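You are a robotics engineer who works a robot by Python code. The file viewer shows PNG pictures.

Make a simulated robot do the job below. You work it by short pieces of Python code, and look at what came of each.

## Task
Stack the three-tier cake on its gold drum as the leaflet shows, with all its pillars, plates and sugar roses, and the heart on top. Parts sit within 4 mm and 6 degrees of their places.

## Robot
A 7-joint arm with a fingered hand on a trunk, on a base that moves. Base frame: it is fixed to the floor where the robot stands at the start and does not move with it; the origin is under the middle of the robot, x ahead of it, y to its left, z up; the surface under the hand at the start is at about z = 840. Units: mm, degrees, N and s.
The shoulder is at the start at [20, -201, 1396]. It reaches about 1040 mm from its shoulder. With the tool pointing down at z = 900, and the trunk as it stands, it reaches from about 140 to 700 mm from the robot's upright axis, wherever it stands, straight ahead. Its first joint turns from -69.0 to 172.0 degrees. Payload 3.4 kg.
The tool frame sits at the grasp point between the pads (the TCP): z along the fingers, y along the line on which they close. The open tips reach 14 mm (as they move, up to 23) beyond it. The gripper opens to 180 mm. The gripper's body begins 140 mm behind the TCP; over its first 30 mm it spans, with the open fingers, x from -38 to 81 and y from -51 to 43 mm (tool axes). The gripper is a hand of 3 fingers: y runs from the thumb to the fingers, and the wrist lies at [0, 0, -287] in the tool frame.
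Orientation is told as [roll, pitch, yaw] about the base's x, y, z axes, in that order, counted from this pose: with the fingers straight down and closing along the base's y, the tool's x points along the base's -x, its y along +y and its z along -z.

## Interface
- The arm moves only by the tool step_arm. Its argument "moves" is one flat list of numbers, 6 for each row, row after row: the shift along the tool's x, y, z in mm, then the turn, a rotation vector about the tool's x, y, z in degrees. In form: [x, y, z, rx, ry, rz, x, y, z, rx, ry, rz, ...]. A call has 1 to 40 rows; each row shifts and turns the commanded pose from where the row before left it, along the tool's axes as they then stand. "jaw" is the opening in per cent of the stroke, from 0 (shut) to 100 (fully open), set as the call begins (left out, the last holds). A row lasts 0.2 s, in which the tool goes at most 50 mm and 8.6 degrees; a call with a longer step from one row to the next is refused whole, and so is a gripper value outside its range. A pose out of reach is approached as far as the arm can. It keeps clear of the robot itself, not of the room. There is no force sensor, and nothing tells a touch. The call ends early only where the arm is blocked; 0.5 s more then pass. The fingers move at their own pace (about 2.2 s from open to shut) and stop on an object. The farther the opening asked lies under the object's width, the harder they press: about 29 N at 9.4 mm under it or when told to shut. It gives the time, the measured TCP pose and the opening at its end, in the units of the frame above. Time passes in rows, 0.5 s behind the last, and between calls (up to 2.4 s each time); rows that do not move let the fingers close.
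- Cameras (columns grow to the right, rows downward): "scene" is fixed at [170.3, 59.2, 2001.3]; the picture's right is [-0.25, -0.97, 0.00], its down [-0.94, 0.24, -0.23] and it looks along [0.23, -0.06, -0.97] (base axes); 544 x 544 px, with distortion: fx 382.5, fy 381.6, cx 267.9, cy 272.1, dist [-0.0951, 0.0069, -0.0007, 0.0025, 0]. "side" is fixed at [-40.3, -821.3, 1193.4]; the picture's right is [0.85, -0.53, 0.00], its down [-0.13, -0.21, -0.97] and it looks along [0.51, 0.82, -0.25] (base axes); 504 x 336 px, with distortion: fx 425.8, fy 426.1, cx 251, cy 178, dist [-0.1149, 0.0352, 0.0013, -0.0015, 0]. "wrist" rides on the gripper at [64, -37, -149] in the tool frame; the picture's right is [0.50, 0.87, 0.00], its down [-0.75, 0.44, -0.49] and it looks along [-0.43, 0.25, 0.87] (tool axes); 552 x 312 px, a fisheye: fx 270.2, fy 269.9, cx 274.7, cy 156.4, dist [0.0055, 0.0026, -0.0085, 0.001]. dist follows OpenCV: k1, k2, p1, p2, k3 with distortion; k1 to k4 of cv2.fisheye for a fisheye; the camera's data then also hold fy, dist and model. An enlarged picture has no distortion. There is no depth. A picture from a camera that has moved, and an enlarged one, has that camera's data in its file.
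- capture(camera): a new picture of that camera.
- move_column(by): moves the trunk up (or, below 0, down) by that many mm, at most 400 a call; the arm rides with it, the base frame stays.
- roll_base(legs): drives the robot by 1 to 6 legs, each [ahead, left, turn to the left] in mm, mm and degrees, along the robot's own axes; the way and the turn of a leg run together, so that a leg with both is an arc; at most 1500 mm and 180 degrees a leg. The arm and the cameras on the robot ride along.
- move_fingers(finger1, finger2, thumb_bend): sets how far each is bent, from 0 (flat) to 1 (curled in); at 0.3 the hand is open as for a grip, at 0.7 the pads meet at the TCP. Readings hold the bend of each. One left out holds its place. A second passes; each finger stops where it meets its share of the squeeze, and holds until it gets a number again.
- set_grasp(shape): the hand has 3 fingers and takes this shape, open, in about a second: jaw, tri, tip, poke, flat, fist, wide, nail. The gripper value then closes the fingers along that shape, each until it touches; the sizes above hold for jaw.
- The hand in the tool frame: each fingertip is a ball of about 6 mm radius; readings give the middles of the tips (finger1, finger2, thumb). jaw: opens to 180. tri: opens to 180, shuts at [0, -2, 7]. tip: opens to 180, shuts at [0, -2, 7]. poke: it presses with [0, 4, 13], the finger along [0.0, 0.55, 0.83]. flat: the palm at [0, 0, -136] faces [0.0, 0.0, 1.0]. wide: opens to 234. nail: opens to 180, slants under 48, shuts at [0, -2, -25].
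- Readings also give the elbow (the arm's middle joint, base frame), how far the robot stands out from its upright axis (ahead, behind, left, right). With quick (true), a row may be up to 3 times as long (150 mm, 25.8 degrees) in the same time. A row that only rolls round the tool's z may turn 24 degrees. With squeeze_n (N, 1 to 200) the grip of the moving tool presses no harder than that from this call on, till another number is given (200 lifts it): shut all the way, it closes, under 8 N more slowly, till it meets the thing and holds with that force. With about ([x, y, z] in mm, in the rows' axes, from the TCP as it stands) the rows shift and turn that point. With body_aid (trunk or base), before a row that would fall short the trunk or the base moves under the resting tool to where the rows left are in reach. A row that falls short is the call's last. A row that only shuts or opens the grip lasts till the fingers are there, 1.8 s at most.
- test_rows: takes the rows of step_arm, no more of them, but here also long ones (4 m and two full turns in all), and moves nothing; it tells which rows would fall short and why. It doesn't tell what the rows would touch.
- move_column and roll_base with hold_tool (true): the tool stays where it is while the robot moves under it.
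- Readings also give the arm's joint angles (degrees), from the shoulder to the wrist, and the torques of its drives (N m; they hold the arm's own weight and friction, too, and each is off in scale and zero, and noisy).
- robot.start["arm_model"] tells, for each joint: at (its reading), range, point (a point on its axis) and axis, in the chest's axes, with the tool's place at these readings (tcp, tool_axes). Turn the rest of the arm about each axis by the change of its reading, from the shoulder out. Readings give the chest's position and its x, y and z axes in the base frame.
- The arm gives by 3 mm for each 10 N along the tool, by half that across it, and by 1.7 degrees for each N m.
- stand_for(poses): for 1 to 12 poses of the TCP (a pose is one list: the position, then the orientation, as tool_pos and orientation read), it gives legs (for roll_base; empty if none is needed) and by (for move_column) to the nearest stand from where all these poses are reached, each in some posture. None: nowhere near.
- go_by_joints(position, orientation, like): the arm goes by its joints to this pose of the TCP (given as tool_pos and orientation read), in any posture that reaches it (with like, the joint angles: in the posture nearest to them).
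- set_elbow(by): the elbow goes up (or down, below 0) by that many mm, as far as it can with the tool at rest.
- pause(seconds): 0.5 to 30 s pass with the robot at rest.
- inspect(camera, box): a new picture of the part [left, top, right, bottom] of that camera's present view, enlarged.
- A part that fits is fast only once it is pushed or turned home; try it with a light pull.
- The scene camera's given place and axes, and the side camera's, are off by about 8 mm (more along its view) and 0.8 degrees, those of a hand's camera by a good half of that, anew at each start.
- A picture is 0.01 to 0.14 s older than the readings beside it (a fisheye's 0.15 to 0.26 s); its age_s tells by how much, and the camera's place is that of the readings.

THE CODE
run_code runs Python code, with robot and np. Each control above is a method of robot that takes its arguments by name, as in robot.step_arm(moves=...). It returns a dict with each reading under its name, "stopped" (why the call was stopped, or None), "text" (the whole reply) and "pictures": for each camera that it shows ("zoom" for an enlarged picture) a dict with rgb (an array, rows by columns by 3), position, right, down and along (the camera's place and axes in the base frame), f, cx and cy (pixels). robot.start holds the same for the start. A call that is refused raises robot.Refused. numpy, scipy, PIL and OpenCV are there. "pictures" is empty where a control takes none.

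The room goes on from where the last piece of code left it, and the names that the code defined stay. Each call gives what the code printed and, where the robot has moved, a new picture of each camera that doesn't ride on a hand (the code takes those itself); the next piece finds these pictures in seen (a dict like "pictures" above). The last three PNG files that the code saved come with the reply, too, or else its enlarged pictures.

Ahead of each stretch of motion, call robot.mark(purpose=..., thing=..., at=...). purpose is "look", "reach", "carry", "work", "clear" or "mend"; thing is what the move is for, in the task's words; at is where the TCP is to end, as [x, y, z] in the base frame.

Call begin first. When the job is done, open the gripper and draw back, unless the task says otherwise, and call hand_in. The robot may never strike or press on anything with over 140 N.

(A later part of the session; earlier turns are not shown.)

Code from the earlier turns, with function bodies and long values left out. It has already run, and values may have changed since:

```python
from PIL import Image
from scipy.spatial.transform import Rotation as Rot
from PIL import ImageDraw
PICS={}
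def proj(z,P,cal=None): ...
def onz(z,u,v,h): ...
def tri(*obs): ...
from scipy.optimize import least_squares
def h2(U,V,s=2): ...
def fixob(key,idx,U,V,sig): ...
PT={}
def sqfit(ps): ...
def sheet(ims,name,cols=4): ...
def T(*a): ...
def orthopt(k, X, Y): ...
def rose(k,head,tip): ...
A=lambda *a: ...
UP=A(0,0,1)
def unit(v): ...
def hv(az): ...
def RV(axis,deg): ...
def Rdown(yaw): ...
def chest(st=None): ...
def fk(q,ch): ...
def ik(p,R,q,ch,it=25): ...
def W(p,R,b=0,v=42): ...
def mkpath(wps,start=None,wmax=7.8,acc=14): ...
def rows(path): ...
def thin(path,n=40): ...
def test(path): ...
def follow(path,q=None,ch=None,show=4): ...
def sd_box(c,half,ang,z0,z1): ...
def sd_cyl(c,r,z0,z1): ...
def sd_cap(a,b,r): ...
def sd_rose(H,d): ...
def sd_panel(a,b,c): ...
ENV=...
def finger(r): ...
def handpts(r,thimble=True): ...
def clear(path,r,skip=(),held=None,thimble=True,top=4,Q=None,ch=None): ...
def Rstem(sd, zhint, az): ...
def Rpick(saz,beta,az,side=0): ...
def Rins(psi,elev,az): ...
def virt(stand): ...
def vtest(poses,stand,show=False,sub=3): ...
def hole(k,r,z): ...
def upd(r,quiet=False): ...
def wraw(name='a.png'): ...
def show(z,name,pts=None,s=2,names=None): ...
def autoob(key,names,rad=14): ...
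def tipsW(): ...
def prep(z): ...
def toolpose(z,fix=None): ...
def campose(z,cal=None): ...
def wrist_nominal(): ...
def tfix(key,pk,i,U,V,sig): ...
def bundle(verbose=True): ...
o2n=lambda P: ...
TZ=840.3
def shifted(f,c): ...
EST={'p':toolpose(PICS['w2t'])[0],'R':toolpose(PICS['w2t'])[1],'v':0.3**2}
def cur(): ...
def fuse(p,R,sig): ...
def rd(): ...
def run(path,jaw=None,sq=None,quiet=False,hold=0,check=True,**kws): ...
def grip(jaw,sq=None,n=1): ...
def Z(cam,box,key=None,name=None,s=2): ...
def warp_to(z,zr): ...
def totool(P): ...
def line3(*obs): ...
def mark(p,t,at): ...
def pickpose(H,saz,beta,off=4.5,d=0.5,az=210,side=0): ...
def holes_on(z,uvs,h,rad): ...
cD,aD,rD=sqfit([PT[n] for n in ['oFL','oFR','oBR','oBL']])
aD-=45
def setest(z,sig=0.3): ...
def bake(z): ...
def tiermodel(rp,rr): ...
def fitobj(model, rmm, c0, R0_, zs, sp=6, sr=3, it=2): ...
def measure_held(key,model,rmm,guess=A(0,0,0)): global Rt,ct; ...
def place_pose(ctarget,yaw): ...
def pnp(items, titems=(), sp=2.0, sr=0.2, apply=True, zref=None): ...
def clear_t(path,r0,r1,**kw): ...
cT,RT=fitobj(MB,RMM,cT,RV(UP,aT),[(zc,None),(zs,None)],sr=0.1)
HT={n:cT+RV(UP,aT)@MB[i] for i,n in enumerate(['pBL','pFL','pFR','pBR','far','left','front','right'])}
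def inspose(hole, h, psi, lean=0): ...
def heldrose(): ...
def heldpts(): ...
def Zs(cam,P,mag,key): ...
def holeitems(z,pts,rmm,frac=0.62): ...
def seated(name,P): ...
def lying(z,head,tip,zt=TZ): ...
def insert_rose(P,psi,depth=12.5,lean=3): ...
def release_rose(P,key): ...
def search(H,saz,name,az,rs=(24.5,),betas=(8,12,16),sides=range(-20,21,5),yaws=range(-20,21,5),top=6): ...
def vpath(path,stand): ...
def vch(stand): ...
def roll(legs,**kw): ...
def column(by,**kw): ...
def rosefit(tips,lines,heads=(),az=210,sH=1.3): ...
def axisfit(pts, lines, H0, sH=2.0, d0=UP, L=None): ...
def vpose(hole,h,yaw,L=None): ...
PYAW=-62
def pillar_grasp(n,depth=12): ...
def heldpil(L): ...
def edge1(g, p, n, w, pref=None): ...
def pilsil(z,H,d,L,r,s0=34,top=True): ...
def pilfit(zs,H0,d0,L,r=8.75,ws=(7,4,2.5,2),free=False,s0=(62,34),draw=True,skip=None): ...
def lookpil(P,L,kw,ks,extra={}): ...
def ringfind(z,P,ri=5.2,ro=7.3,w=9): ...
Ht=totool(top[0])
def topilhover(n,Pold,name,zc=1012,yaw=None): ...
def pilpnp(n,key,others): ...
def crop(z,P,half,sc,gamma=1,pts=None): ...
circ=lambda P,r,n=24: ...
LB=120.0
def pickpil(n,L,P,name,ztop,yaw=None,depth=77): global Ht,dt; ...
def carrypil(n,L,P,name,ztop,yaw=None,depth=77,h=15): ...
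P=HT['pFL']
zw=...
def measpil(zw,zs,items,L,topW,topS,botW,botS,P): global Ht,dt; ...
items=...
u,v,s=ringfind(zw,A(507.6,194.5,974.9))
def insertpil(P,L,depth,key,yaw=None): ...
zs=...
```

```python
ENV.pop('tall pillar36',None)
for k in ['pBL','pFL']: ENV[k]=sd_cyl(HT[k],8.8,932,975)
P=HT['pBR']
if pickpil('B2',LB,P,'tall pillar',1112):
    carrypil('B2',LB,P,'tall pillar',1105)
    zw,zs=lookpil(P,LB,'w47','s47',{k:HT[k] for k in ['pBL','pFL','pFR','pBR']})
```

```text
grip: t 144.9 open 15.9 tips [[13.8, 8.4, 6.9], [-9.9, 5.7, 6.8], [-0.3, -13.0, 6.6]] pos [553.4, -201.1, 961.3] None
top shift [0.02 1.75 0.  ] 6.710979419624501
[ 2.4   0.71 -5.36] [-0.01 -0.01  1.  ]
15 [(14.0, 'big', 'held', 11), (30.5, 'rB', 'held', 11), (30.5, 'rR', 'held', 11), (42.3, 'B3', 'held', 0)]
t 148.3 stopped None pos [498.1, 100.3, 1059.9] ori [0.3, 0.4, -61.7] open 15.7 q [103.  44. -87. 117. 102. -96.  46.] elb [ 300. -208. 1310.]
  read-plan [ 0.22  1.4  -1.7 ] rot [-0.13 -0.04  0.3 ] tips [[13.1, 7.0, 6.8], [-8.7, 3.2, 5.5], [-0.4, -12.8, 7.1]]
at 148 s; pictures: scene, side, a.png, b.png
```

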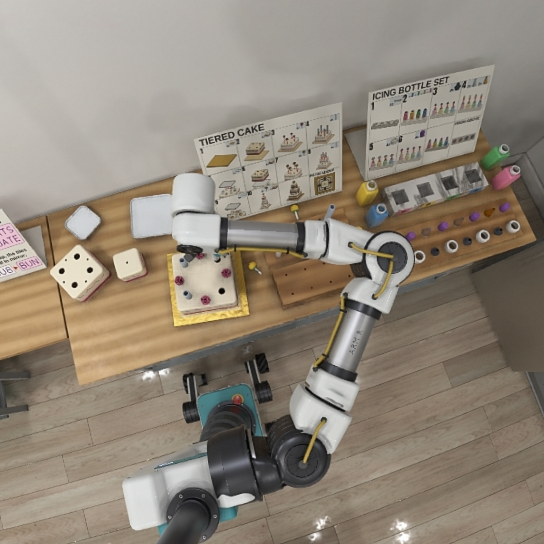

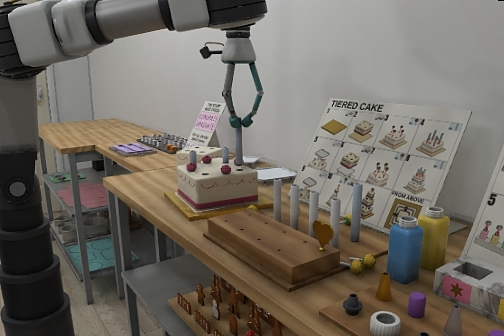

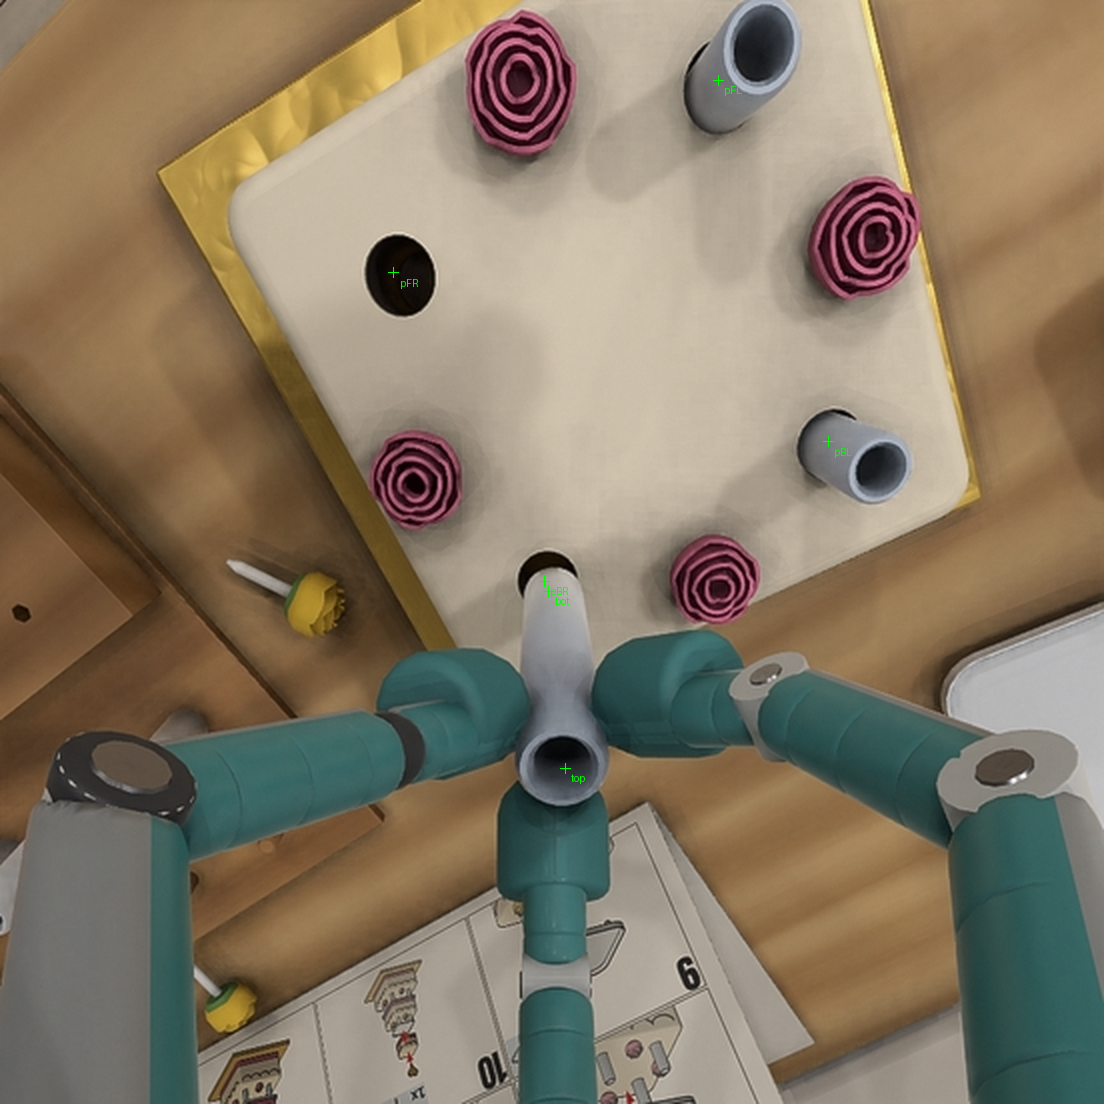

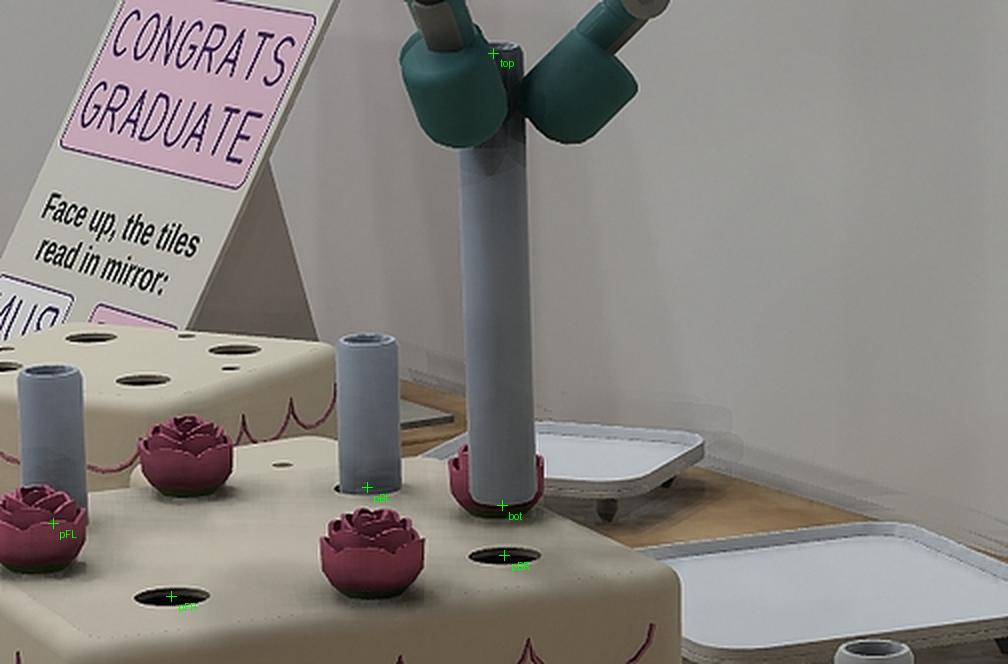

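```python
PT['tBL']=A(507.6,194.5,974.9)
items=holeitems(zw,[HT['pFR']],9.75)+[(zw,P,*h2(548.5,580))]
u,v,s=ringfind(zw,PT['tBL']);items.append((zw,PT['tBL'],u,v))
print({k:np.round(v,1) for k,v in HT.items()})
items+=[(zw,HT['rR']+A(0,0,0),*proj(zw,HT['rR']))][:0]
dr=cD+RV(UP,aD)@A(-1,-1,0)*110
print('drum corner px',(proj(zw,dr)+.5)*2-.5, onz(PICS['w44'],*h2(108,555),852.35),onz(PICS['w44'],*h2(629,267),852.35))
PT['dFR']=onz(PICS['w44'],*h2(108,555),852.35);PT['dFL']=onz(PICS['w44'],*h2(629,267),852.35)
items.append((zw,PT['dFR'],*h2(158,173)))
H,bot=measpil(zw,zs,items,LB,(563,767),(491,46),(551,595),(503,500),P)
```

```text
{'pBL': array([506.8, 194.9, 932. ]), 'pFL': array([413.2, 204.4, 932. ]), 'pFR': array([403.7, 110.7, 932. ]), 'pBR': array([497.4, 101.3, 932. ]), 'far': array([522. , 146.1, 932. ]), 'left': array([462. , 219.6, 932. ]), 'front': array([388.5, 159.6, 932. ]), 'right': array([448.5,  86.1, 932. ])}
Traceback (most recent call last):
  File "code97", line 5, in <module>
    items+=[(zw,HT['rR']+A(0,0,0),*proj(zw,HT['rR']))][:0]
                ~~^^^^^^
KeyError: 'rR'
at 148 s; pictures: none, as the robot has not moved
```

```python
PT['dFR']=onz(PICS['w44'],*h2(108,555),852.35);PT['dFL']=onz(PICS['w44'],*h2(629,267),852.35);print(PT['dFR'],PT['dFL'])
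items.append((zw,PT['dFR'],*h2(158,173)))
H,bot=measpil(zw,zs,items,LB,(563,767),(491,46),(551,595),(503,500),P)
```

```text
[329.86  52.62 852.35] [352.85 278.11 852.35]
ring 562.3228312064035 765.878093848071 8.59489670032551
pnp fix [-1.04 -0.71  2.09 -0.06  0.1  -0.05] res px [0.3 0.6 0.2 0.5 0.2] pose [ 496.83   99.54 1062.05]
manual (array([ 496.02,  101.71, 1067.39]), [0.057646880199731534, 0.057646880199642134]) (array([497.55, 101.69, 947.16]), [0.1993107014961321, 0.1993107014962913])
top [ 495.45  101.76 1067.46] bot [497.65 102.36 947.47] tilt deg [1.05 0.29] L 120.0 r 8.88 n 57 inl 57
foot-hole [ 0.27  1.07 15.5 ]
at 148 s; pictures: a.png
```

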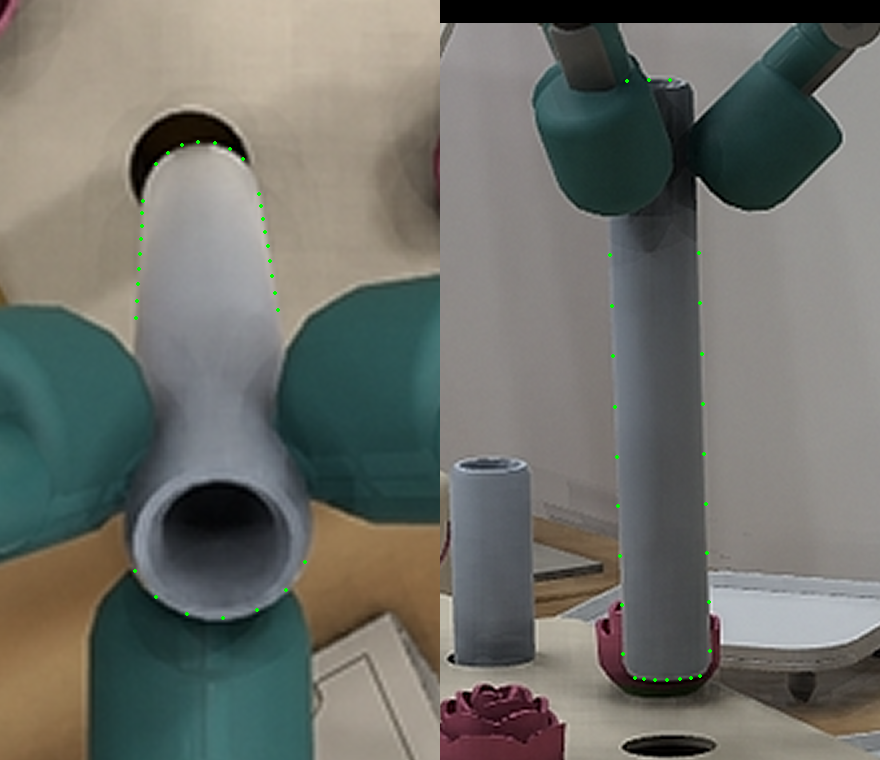

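```python
def insertpil(P,L,depth,key,yaw=None,drift=A(-0.7,0,0)):
    yaw=PYAW if yaw is None else yaw
    p1,R1=vpose(P,4,yaw,L);p2,R2=vpose(P,-12,yaw,L)
    run(mkpath([W(p1,R1,1,5),W(p2,R2,0,6)]),check=False,quiet=True);EST['p'],EST['R']=p2,R2
    zw=Zs('wrist',P+A(0,0,20),2.0,key+'a');tp,tR=cur();tpw=tp+tR@Ht
    u,v,s=ringfind(zw,tpw,w=14);e=np.array([u,v])-proj(zw,tpw);print('ring moved px',e,s)
    if np.linalg.norm(e)>4.5 or s<5.5:
        lookpil(P,L,key+'b',key+'c');print('CHECK');return False
    EST['p'],EST['R']=p2,R2
    p3,R3=vpose(P+drift,-depth,yaw,L)
    run(mkpath([W(p3,R3,0,13)]),check=False)
    zw=Zs('wrist',P+A(0,0,20),2.0,key+'d');tp,tR=cur();tpw=tp+tR@Ht
    u,v,s=ringfind(zw,tpw,w=14);e=np.array([u,v])-proj(zw,tpw);print('ring moved px at the end',e,s)
    return np.linalg.norm(e)<6 and s>5.5
def topilhover(n,Pold,name,key,zc=1012,ztop=975):
    tp,tR=cur();pp,Rp=pillar_grasp(n)
    mark('clear',name,A(tp[0],tp[1],zc))
    ENV[key]=sd_cyl(Pold,8.8,Pold[2],ztop)
    hov=pp+A(0,0,40)
    pa=mkpath([W(A(tp[0],tp[1],zc),tR,14,30),W(A(hov[0],hov[1],max(zc,hov[2]+4)),Rp,14,42),W(hov,Rp,0,20)])
    print(len(pa),clear(pa[2:],25,thimble=False))
    grip(36/2.34)
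    mark('reach',name,pp)
    return run(pa)
if insertpil(P,LB,78.5,'w48'):
    topilhover('B3',P,'tall pillar','pBR')
    z=pilpnp('B3','w49',['W0','W1','W2','W3','hb0','hb1','hb2','hb3'])
zs=Zs('side',cT+A(0,0,30),5,'s49');show(zs,'b.png',{k:HT[k]+A(0,0,42.9) for k in ['pBL','pFL','pBR']})
```

```text
ring moved px [-0.23 -0.05] 8.505994417878535
t 151.5 stopped None pos [498.1, 98.5, 967.9] ori [-0.2, 0.5, -62.2] open 15.7 q [ 96.  44. -93. 119.  93. -89.  46.] elb [ 307. -210. 1265.]
  read-plan [ 0.69 -0.6  -0.26] rot [ 0.19 -0.36 -0.2 ] tips [[13.2, 6.4, 6.6], [-9.2, 6.0, 6.7], [-0.3, -12.2, 7.7]]
ring moved px at the end [ 0.44 -0.09] 8.524897225124263
13 [(22.0, 'pBR', 'f0_0', 0), (25.9, 'B3', 'f1_0', 10), (45.4, 'rR', 'f2_0', 0), (48.4, 'rB', 'f0_0', 0)]
grip: t 152.8 open 37.2 tips [[21.3, 12.8, 7.0], [-21.2, 12.0, 7.1], [0.3, -23.7, 7.1]] pos [498.0, 98.8, 966.6] None
t 155.7 stopped None pos [557.4, -258.3, 1002.2] ori [-0.3, 0.2, -62.2] open 37.3 q [ 97.  66. -90.  90.  92. -95.  -4.] elb [ 190. -302. 1262.]
  read-plan [ 2.29  0.   -0.98] rot [ 0.04  0.36 -0.2 ] tips [[21.3, 12.8, 7.0], [-21.2, 12.0, 7.1], [0.3, -23.7, 7.1]]
pnp fix [-1.09  2.09  2.79  0.15 -0.02 -0.03] res px [0.  0.2 0.1 0.2 0.1 0.4 0.3 0.2] pose [ 555.79 -256.17 1004.89]
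at 156 s; pictures: scene, side, a.png, b.png
```

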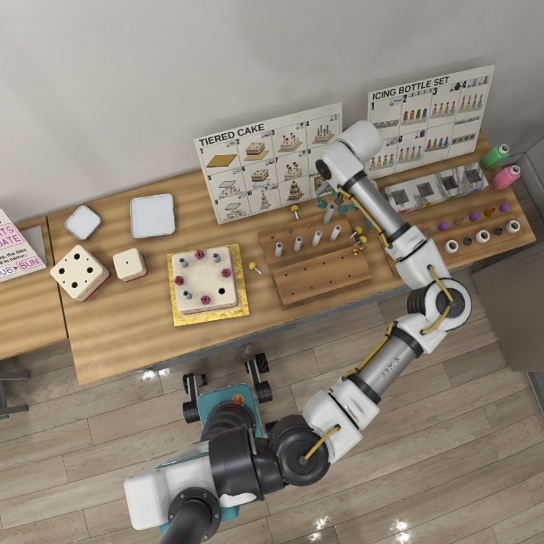

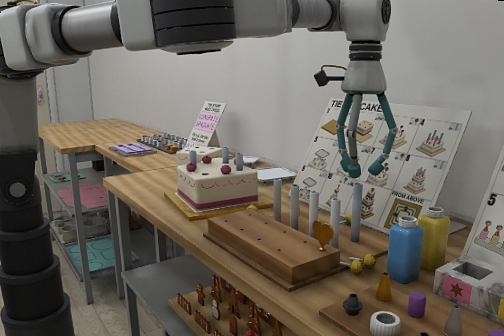

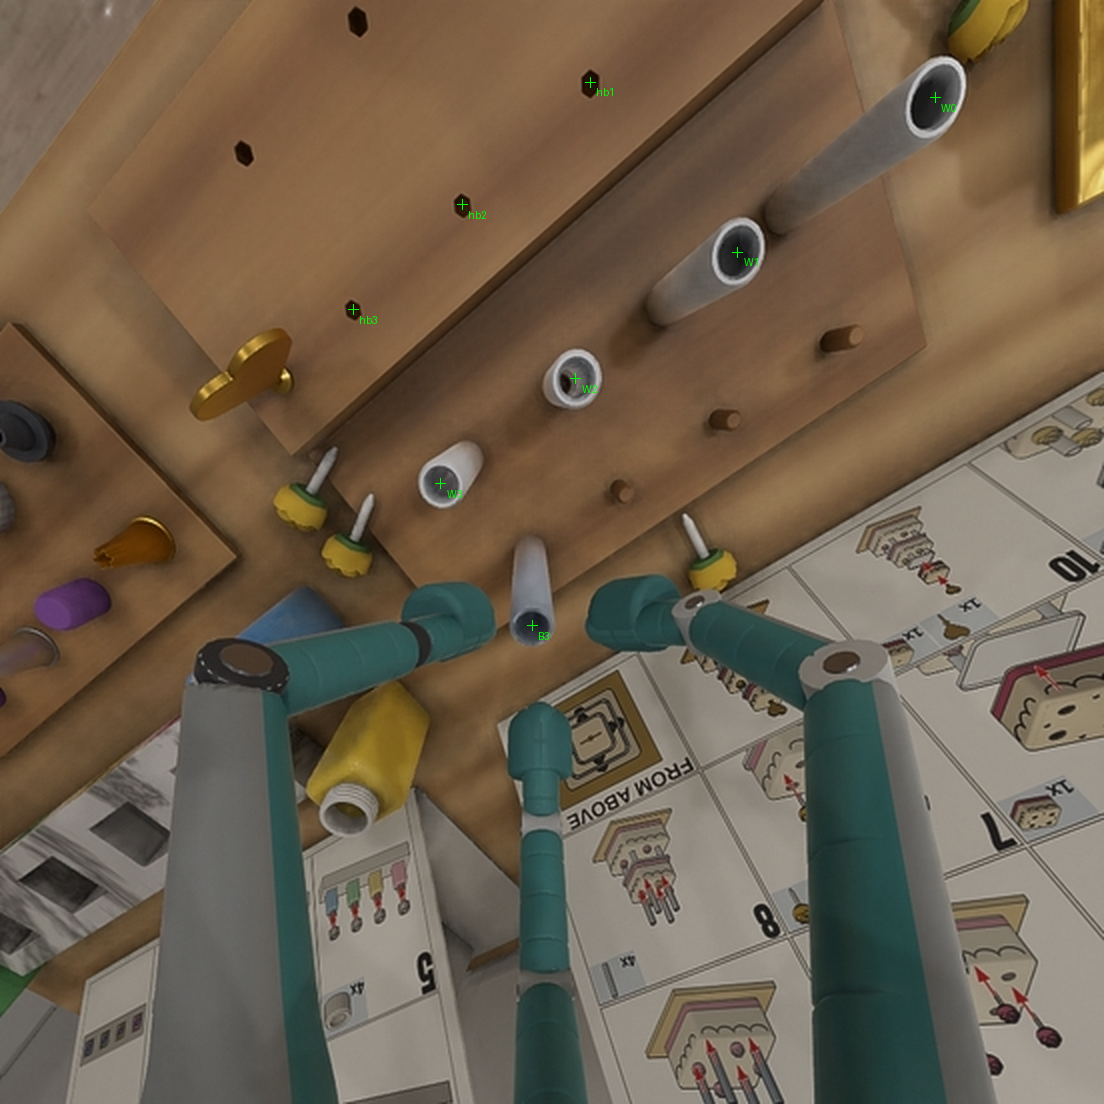

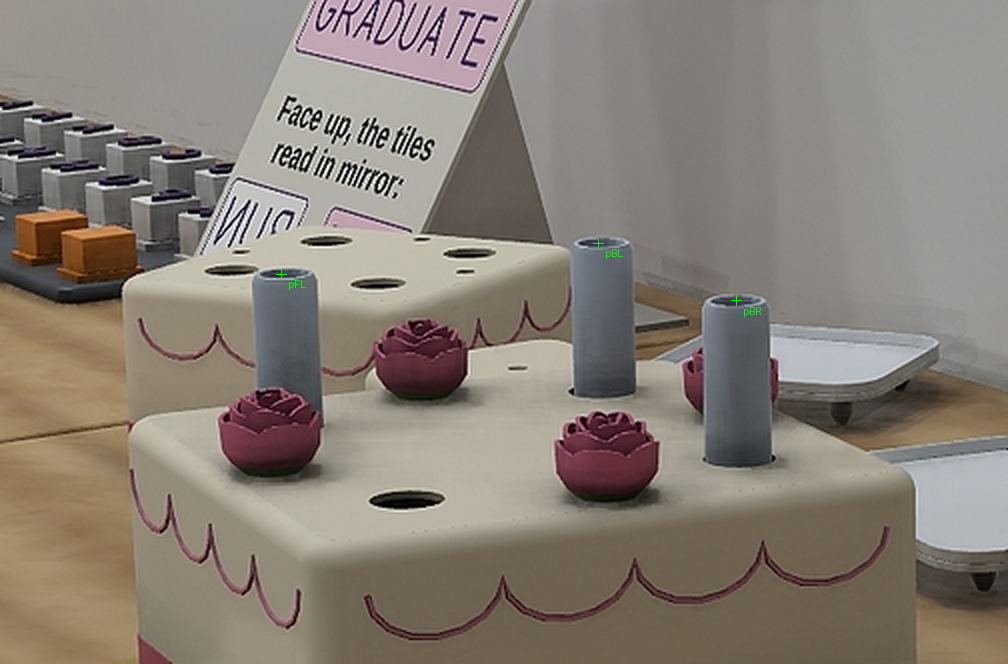

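```python
Zs('wrist',A(422,-308,905),5,'wH1');Zs('wrist',A(485,-345,853),5,'wY34');Zs('wrist',A(615,-172,853),5,'wY2')
P=HT['pFR']
if pickpil('B3',LB,P,'tall pillar',1112):
    carrypil('B3',LB,P,'tall pillar',1105)
    zw,zs=lookpil(P,LB,'w50','s50',{k:HT[k] for k in ['pBL','pFL','pFR','pBR']})
```

```text
grip: t 158.9 open 10.4 tips [[13.5, 9.1, 7.7], [-10.4, 6.1, 7.0], [0.5, -11.6, 6.6]] pos [558.7, -262.5, 959.8] None
top shift [ 2.51 -0.77  0.  ] 7.526147915121669
[ 1.97  1.77 -8.1 ] [ 0.02 -0.02  1.  ]
17 [(14.0, 'big', 'held', 13), (30.5, 'rF', 'held', 13), (30.5, 'rR', 'held', 13), (42.6, 'W3', 'held', 0)]
t 162.7 stopped None pos [403.1, 109.3, 1056.9] ori [0.8, -0.9, -62.3] open 11.4 q [107.  48. -87. 135. 106. -94.  59.] elb [ 277. -231. 1316.]
  read-plan [-0.17  1.2  -1.99] rot [-0.02  0.16 -0.29] tips [[13.2, 6.9, 6.4], [-10.4, 5.1, 7.6], [-0.9, -11.5, 8.1]]
at 163 s; pictures: scene, side, a.png, b.png
```

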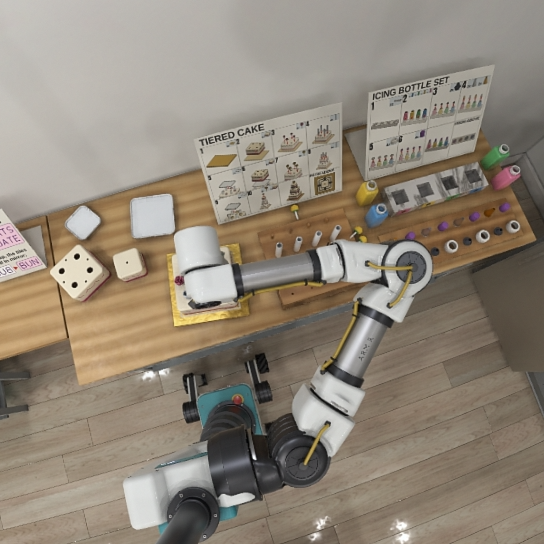

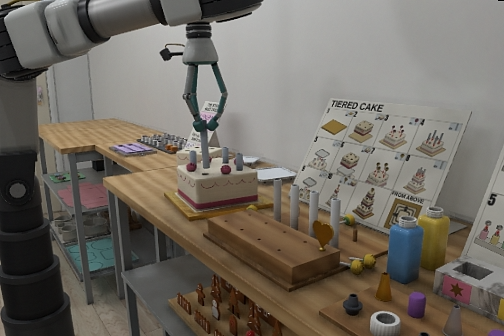

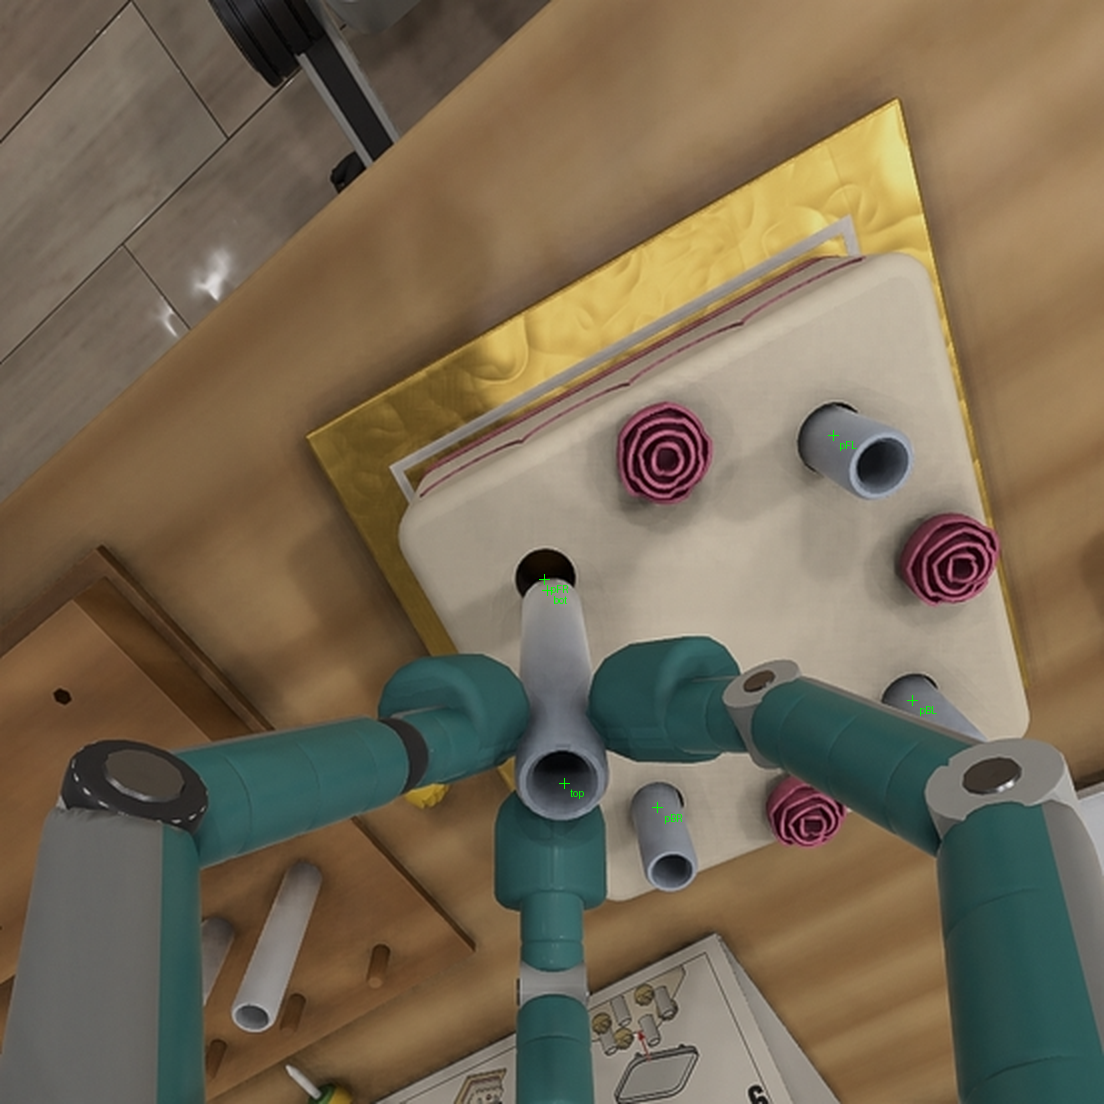

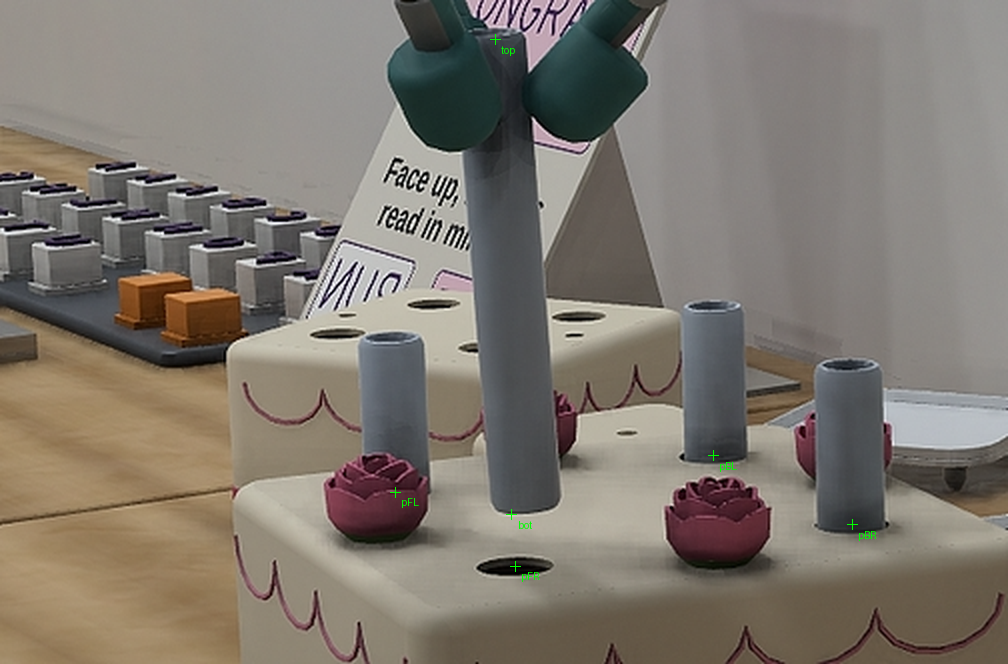

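```python
items=[(zw,P,*h2(546,577)),(zw,PT['dFR'],*h2(306,436)),(zw,PT['dFL'],*h2(898,98)),(zw,PT['oFL'],*h2(851,215)),(zw,PT['oFR'],*h2(389,466))]
items+=holeitems(zw,[PT['hb0']],3.5)
for n in ['W0']:
    u,v,s=ringfind(zw,PT[n]);items.append((zw,PT[n],u,v))
H,bot=measpil(zw,zs,items,LB,(563,781),(493,33),(552,606),(525,506),P)
```

```text
ring 561.600203933601 780.5897656443259 8.38347439709276
pnp fix [-0.74 -0.55  2.05  0.18  0.04  0.04] res px [1.1 0.5 0.7 1.  0.3 2.1 1.8 0.6] pose [ 402.88  108.39 1059.27]
manual (array([ 403.18,  110.92, 1067.02]), [0.14756066409663476, 0.14756066409672153]) (array([407.3 , 110.14, 947.53]), [0.46365264163240133, 0.46365264163236153])
top [ 402.37  111.09 1067.42] bot [407.18 110.04 947.51] tilt deg [ 2.3 -0.5] L 120.0 r 8.88 n 57 inl 57
foot-hole [ 3.44 -0.69 15.54]
at 163 s; pictures: a.png
```

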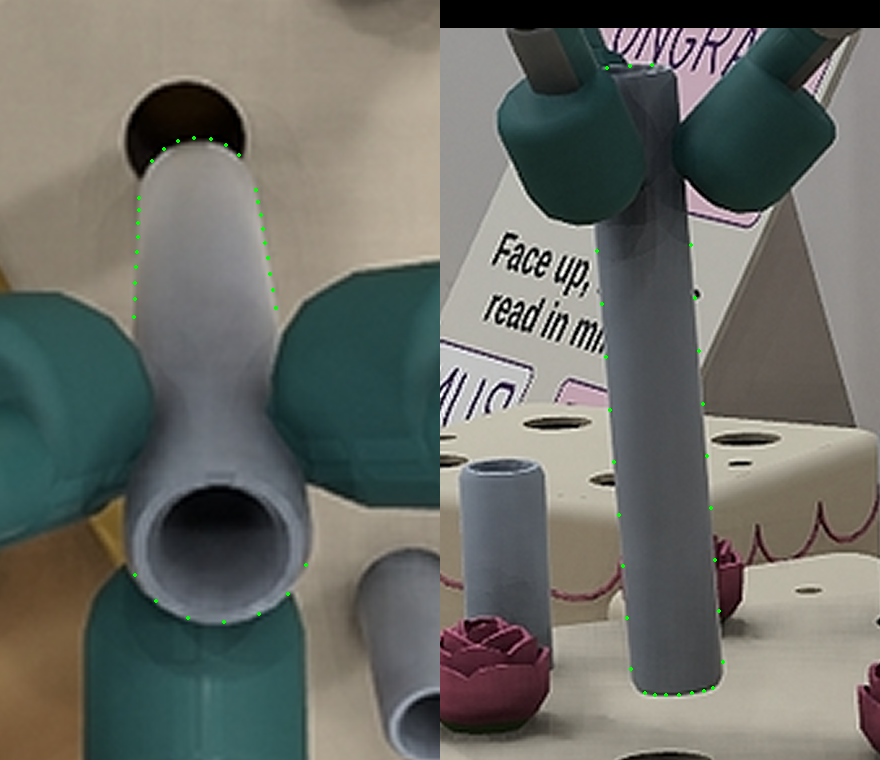

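```python
Pw=onz(zw,*h2(546,577),932);print(Pw-P,T(('w50',546,577),('s50',514.5,566))[0]-P)
Pm=P+(Pw-P)*0.7
ok=insertpil(Pm,LB,78.5,'w51');print(ok)
zs=Zs('side',cT+A(0,0,30),5,'s51');show(zs,'b.png',{k:HT[k]+A(0,0,42.9) for k in ['pBL','pFL','pBR','pFR']})
z=Zs('scene',A(716,274,858),6,'c51');show(z,'a.png')
z=Zs('side',A(716,274,858),6,'s51p');show(z,'c.png')
```

```text
[-0.59  0.38  0.01] [-0.34  0.28  0.  ]
ring moved px [-0.88 -0.29] 8.77716945771539
t 166.0 stopped None pos [401.8, 108.9, 966.3] ori [-0.2, 0.2, -61.9] open 11.1 q [ 98.  49. -94. 136.  93. -88.  59.] elb [ 284. -234. 1270.]
  read-plan [-0.28  0.38  0.55] rot [-0.09 -0.57  0.1 ] tips [[11.4, 7.8, 7.9], [-9.6, 5.8, 6.1], [0.0, -10.9, 7.6]]
ring moved px at the end [0.12 2.15] 8.516232602860503
True
at 166 s; pictures: scene, side, b.png, a.png, c.png
```

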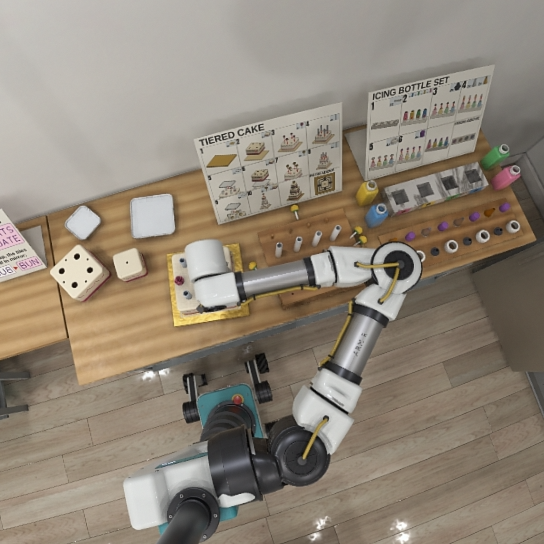

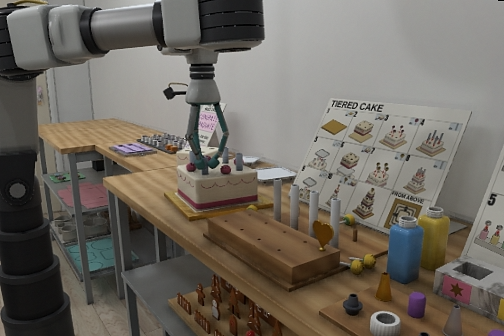

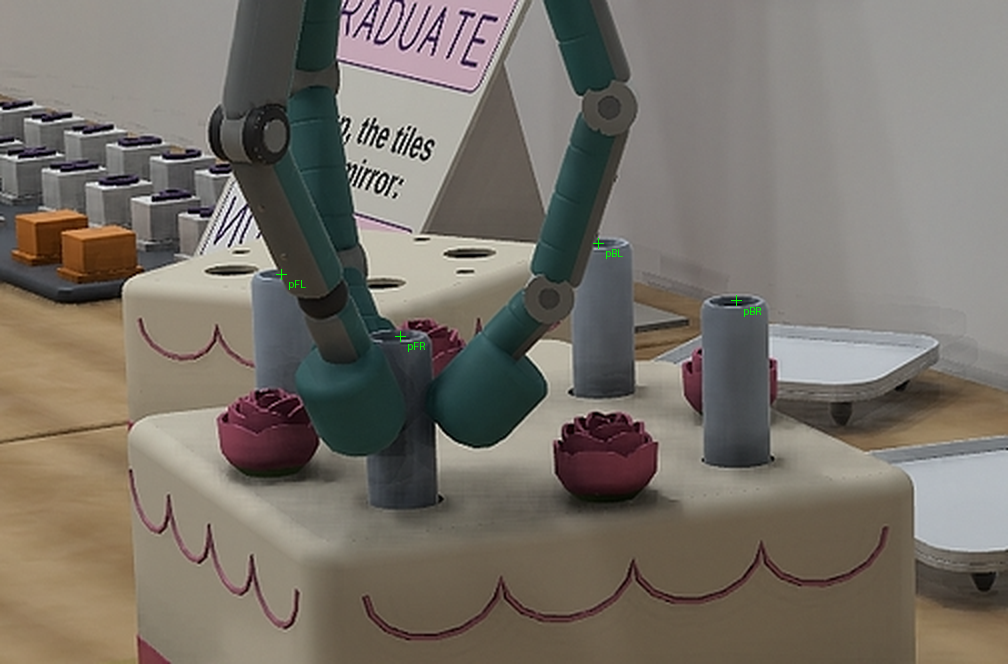

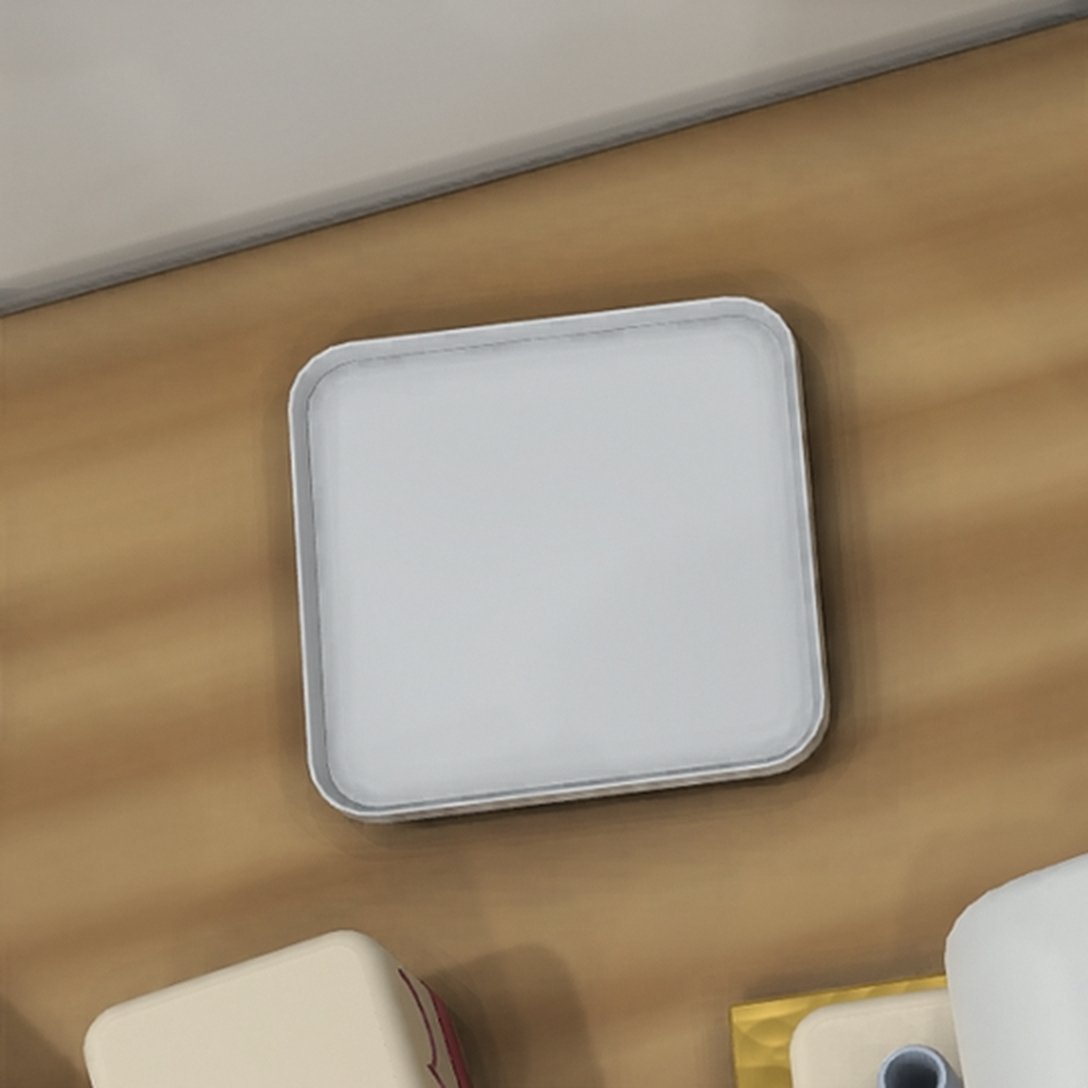

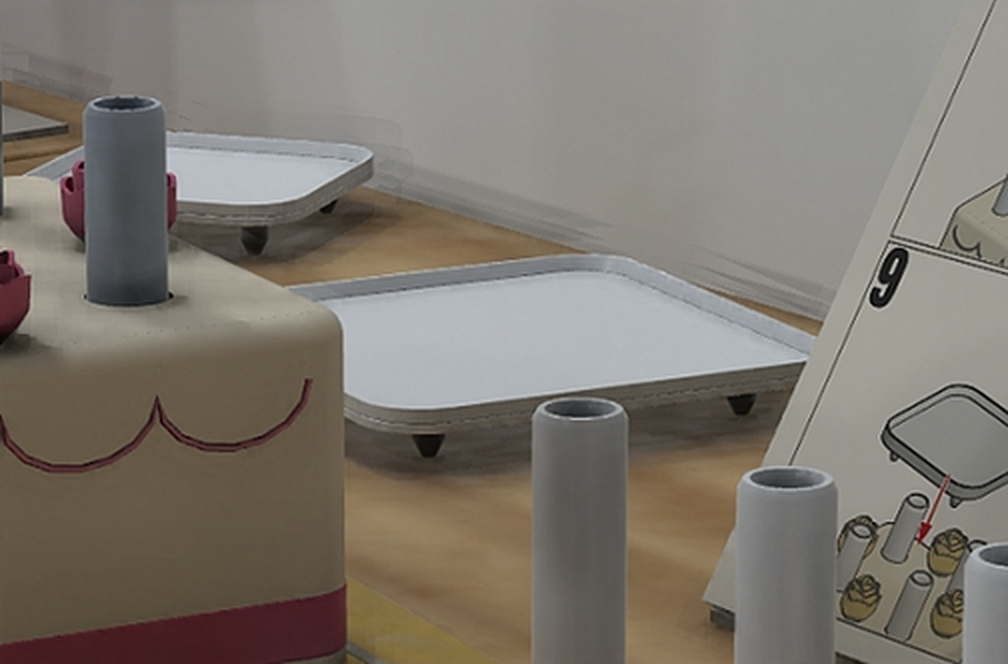

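```python
def rsq(a,rc,n=7,nc=3):
    o=[]
    for k in range(4):
        e=hv(90*k);t=hv(90*k+90)
        for s in np.linspace(-(a-rc)*0.92,(a-rc)*0.92,n): o.append((e*a+t*s,e))
        for b in np.linspace(0,90,nc+2)[1:-1]: m=hv(90*k+b);o.append(((e+t)*(a-rc)+m*rc,m))
    return np.array([q[0] for q in o]),np.array([q[1] for q in o])
def prismsil(z,c,R,a,rc,h,n=7,mode=None):
    X,N=rsq(a,rc,n);Xw=c+X@R.T;Nw=N@R.T;o,_=campose(z)
    near=((o-Xw)*Nw).sum(1)>0
    up=R[:,2];above=((o-c)@up)>0
    low=near if above else ~near
    if mode is not None: low=mode
    return Xw-np.outer(low,up)*h,Nw,low
def prismfit(zs,c0,R0_,a,rc,h,ws=(6,3,2),sig=(6,6,6,0.01,0.01,5,0.01,0.01,0.01),skip=None,name='a.png',n=7,minst=4):
    x=np.zeros(9);sig=np.array(sig,float)
    def par(x): return c0+x[:3],Rot.from_rotvec(np.radians(x[3:6])).as_matrix()@R0_,a+x[6],rc+x[7],h+x[8]
    for w in ws:
        obs=[];modes={}
        for zi,z in enumerate(zs):
            g=z['rgb'].astype(float);X,N,low=prismsil(z,*par(x),n=n);modes[zi]=low;up=par(x)[1][:,2];uv=proj(z,X);uv2=proj(z,X+0.5*np.cross(up,N));o,Rc=campose(z)
            for i in range(len(X)):
                q=uv[i]
                if (X[i]-o)@Rc[:,2]<=0 or not(w+2<q[0]<g.shape[1]-w-3 and w+2<q[1]<g.shape[0]-w-3): continue
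                if skip and skip(z,X[i],q): continue
                tt=unit(uv2[i]-q);nn=np.array([-tt[1],tt[0]]);off,st=edge1(g,q,nn,w)
                if st>minst: obs.append((zi,i,q+off*nn,nn))
        def res(x):
            Pj={zi:proj(z,prismsil(z,*par(x),n=n,mode=modes[zi])[0]) for zi,z in enumerate(zs)}
            return np.r_[[(Pj[zi][i]-q)@nn/0.5 for zi,i,q,nn in obs],x/sig]
        s=least_squares(res,x,loss='cauchy',f_scale=1.5);x=s.x
    c,R,a_,rc_,h_=par(x);rr=np.abs(s.fun[:-9])*0.5
    print('centre',c,'rpy',Rot.from_matrix(R).as_euler('xyz',degrees=True),'a %.2f rc %.1f h %.1f'%(a_,rc_,h_),'n',len(obs),'inl',[(int(sum(1 for o_,r_ in zip(obs,rr) if o_[0]==zi and r_<0.8)),sum(1 for o_ in obs if o_[0]==zi)) for zi in range(len(zs))])
    if name:
        ims=[]
        for zi,z in enumerate(zs):
            pts=proj(z,prismsil(z,c,R,a_,rc_,h_,n=n)[0]);lo=np.maximum(pts.min(0)-15,0);hi=np.minimum(pts.max(0)+15,z['rgb'].shape[1::-1]);cc=(lo+hi)/2;half=max((hi-lo).max()/2,40);sc=380/half
            im=Image.fromarray(z['rgb']).transform((760,760),Image.EXTENT,(cc[0]-half+.5,cc[1]-half+.5,cc[0]+half+.5,cc[1]+half+.5),Image.BICUBIC);dr=ImageDraw.Draw(im)
            for q in pts: u,v=(q[0]-cc[0]+half)*sc,(q[1]-cc[1]+half)*sc;dr.ellipse([u-1.5,v-1.5,u+1.5,v+1.5],fill=(0,255,0))
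            ims.append(im)
        sheet(ims,name,2)
    return c,R,a_,rc_,h_
zc=PICS['c51'];zs=PICS['s51p']
cs=[onz(zc,*h2(U,V),859) for U,V in [(287,350),(794,290),(828,761),(314,823)]];print(sqfit(cs))
c0,a0,_=sqfit(cs)
def skipP(z,X,q):
    U,V=(q+.5)*2-.5
    if z is zs: return U<350 or U>800 or (525<U<635 and V>385)
    return False
cP,RP,aP,rcP,hP=prismfit([zc,zs,PICS['w41']],c0,RV(UP,a0),68.5,15,9,ws=(4,2.5,2),sig=(6,6,3,0.01,0.01,5,2,3,2),skip=skipP)
print(onz(zs,*h2(429,456),TZ),onz(zs,*h2(741,415),TZ))
```

```text
(array([715.73, 273.84, 859.  ]), np.float64(37.45994717721945), array([98.42, 98.77, 97.92, 98.  ]))
centre [715.95 274.92 858.03] rpy [-0.    0.   36.96] a 69.17 rc 15.7 h 8.6 n 40 inl [(6, 10), (13, 20), (5, 10)]
[662.66 231.37 840.3 ] [755.2  218.97 840.3 ]
at 166 s; pictures: a.png
```

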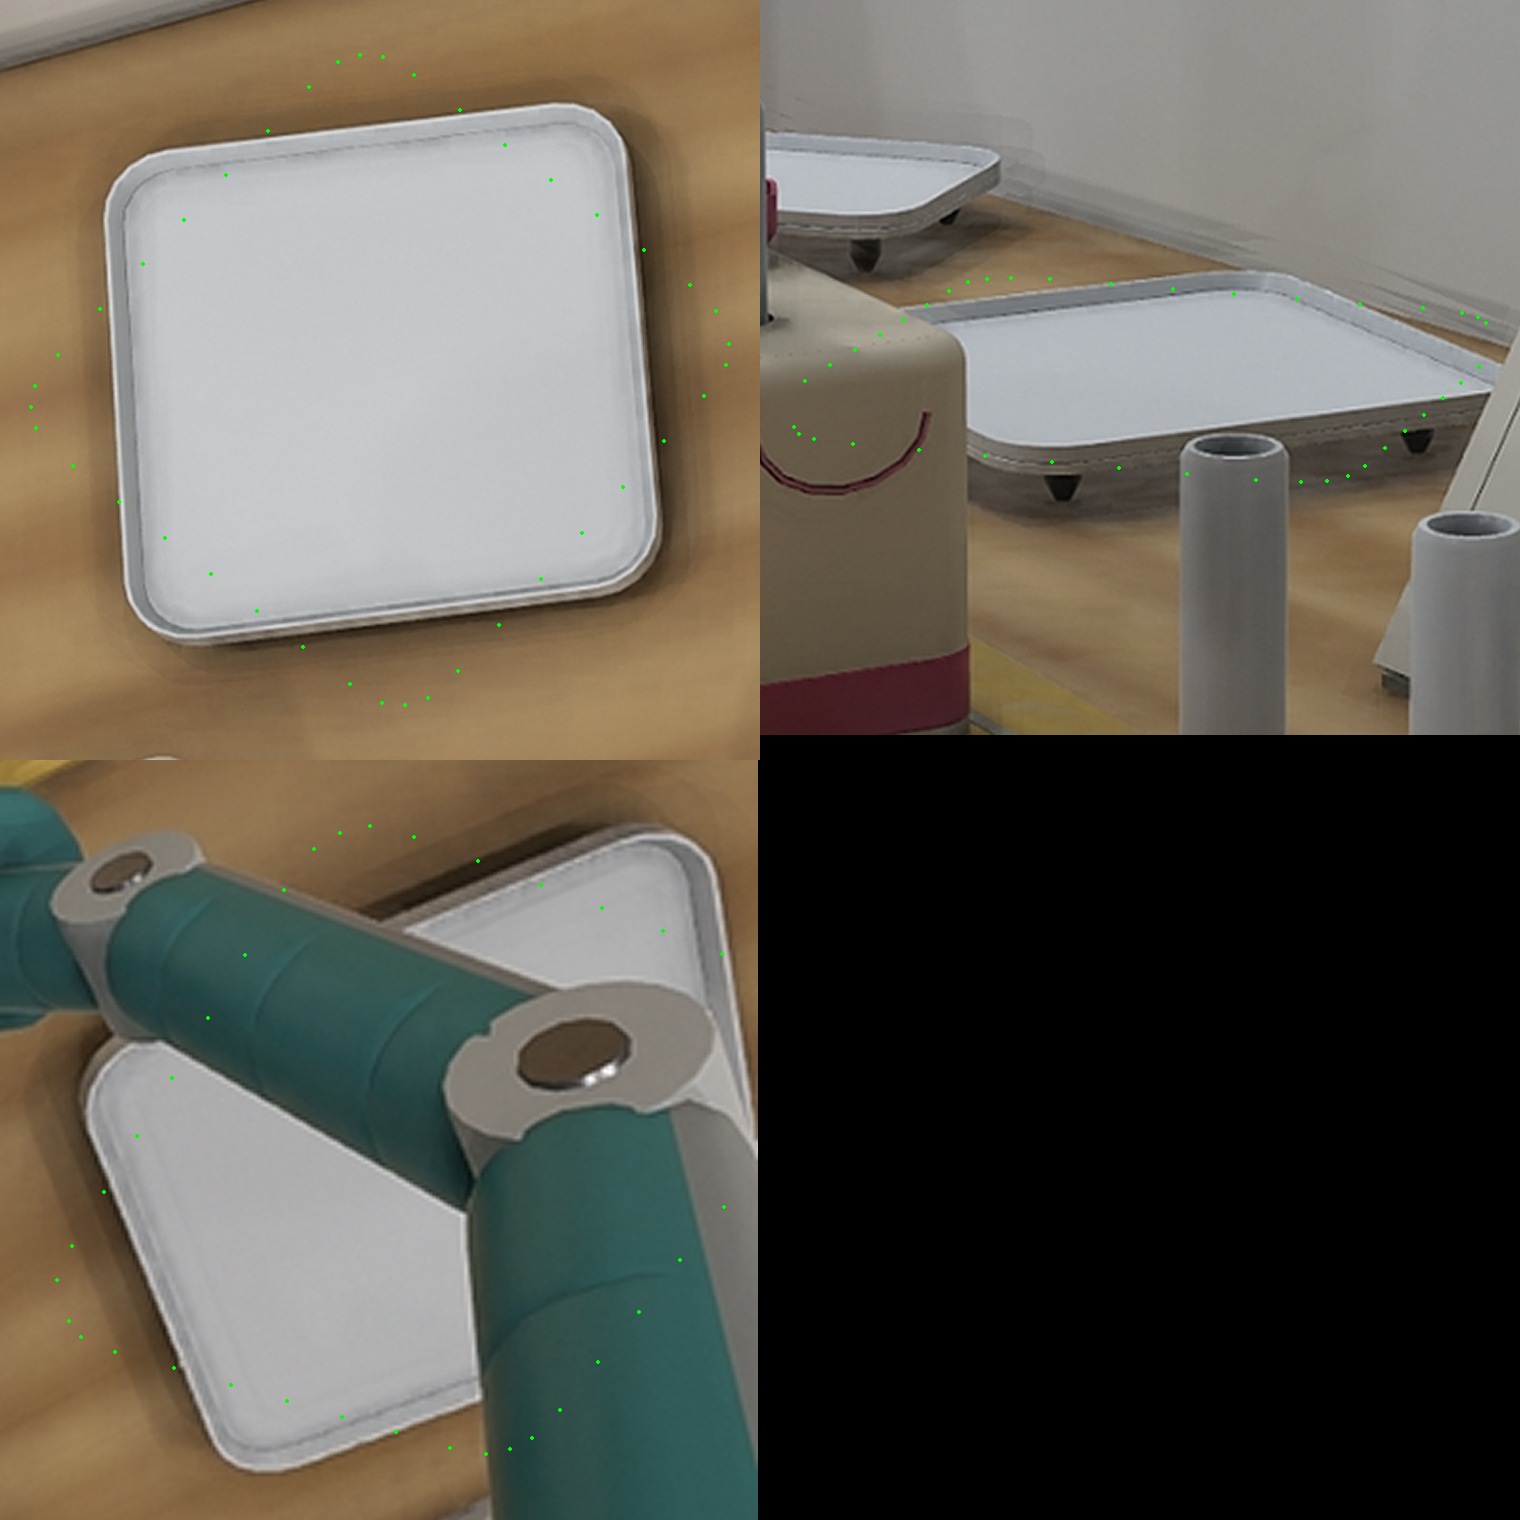

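```python
def teal(z,q,r=5):
    u,v=int(round(q[0])),int(round(q[1]));s=z['rgb'][max(0,v-r):v+r+1,max(0,u-r):u+r+1].astype(int)
    return ((s[...,1]-s[...,0])>14).mean()>0.08
def skipP(z,X,q):
    U,V=(q+.5)*2-.5
    if z is zs: return U<350 or U>800 or (525<U<635 and V>385)
    return teal(z,q)
cP,RP,aP,rcP,hP=prismfit([zc,zs,PICS['w41']],c0,RV(UP,a0-45),69.4,15,9,ws=(4,2.5,2),sig=(6,6,3,0.01,0.01,5,2,3,2),skip=skipP)
for U,V in [(429,456),(741,415)]: print(RP.T@(onz(zs,*h2(U,V),TZ)-cP))
```

```text
centre [716.27 274.48 859.16] rpy [ 0.    0.   -7.34] a 69.44 rc 18.3 h 7.1 n 86 inl [(36, 40), (20, 21), (23, 25)]
[-47.66 -49.61 -18.86]
[ 45.7  -50.07 -18.86]
at 166 s; pictures: a.png
```

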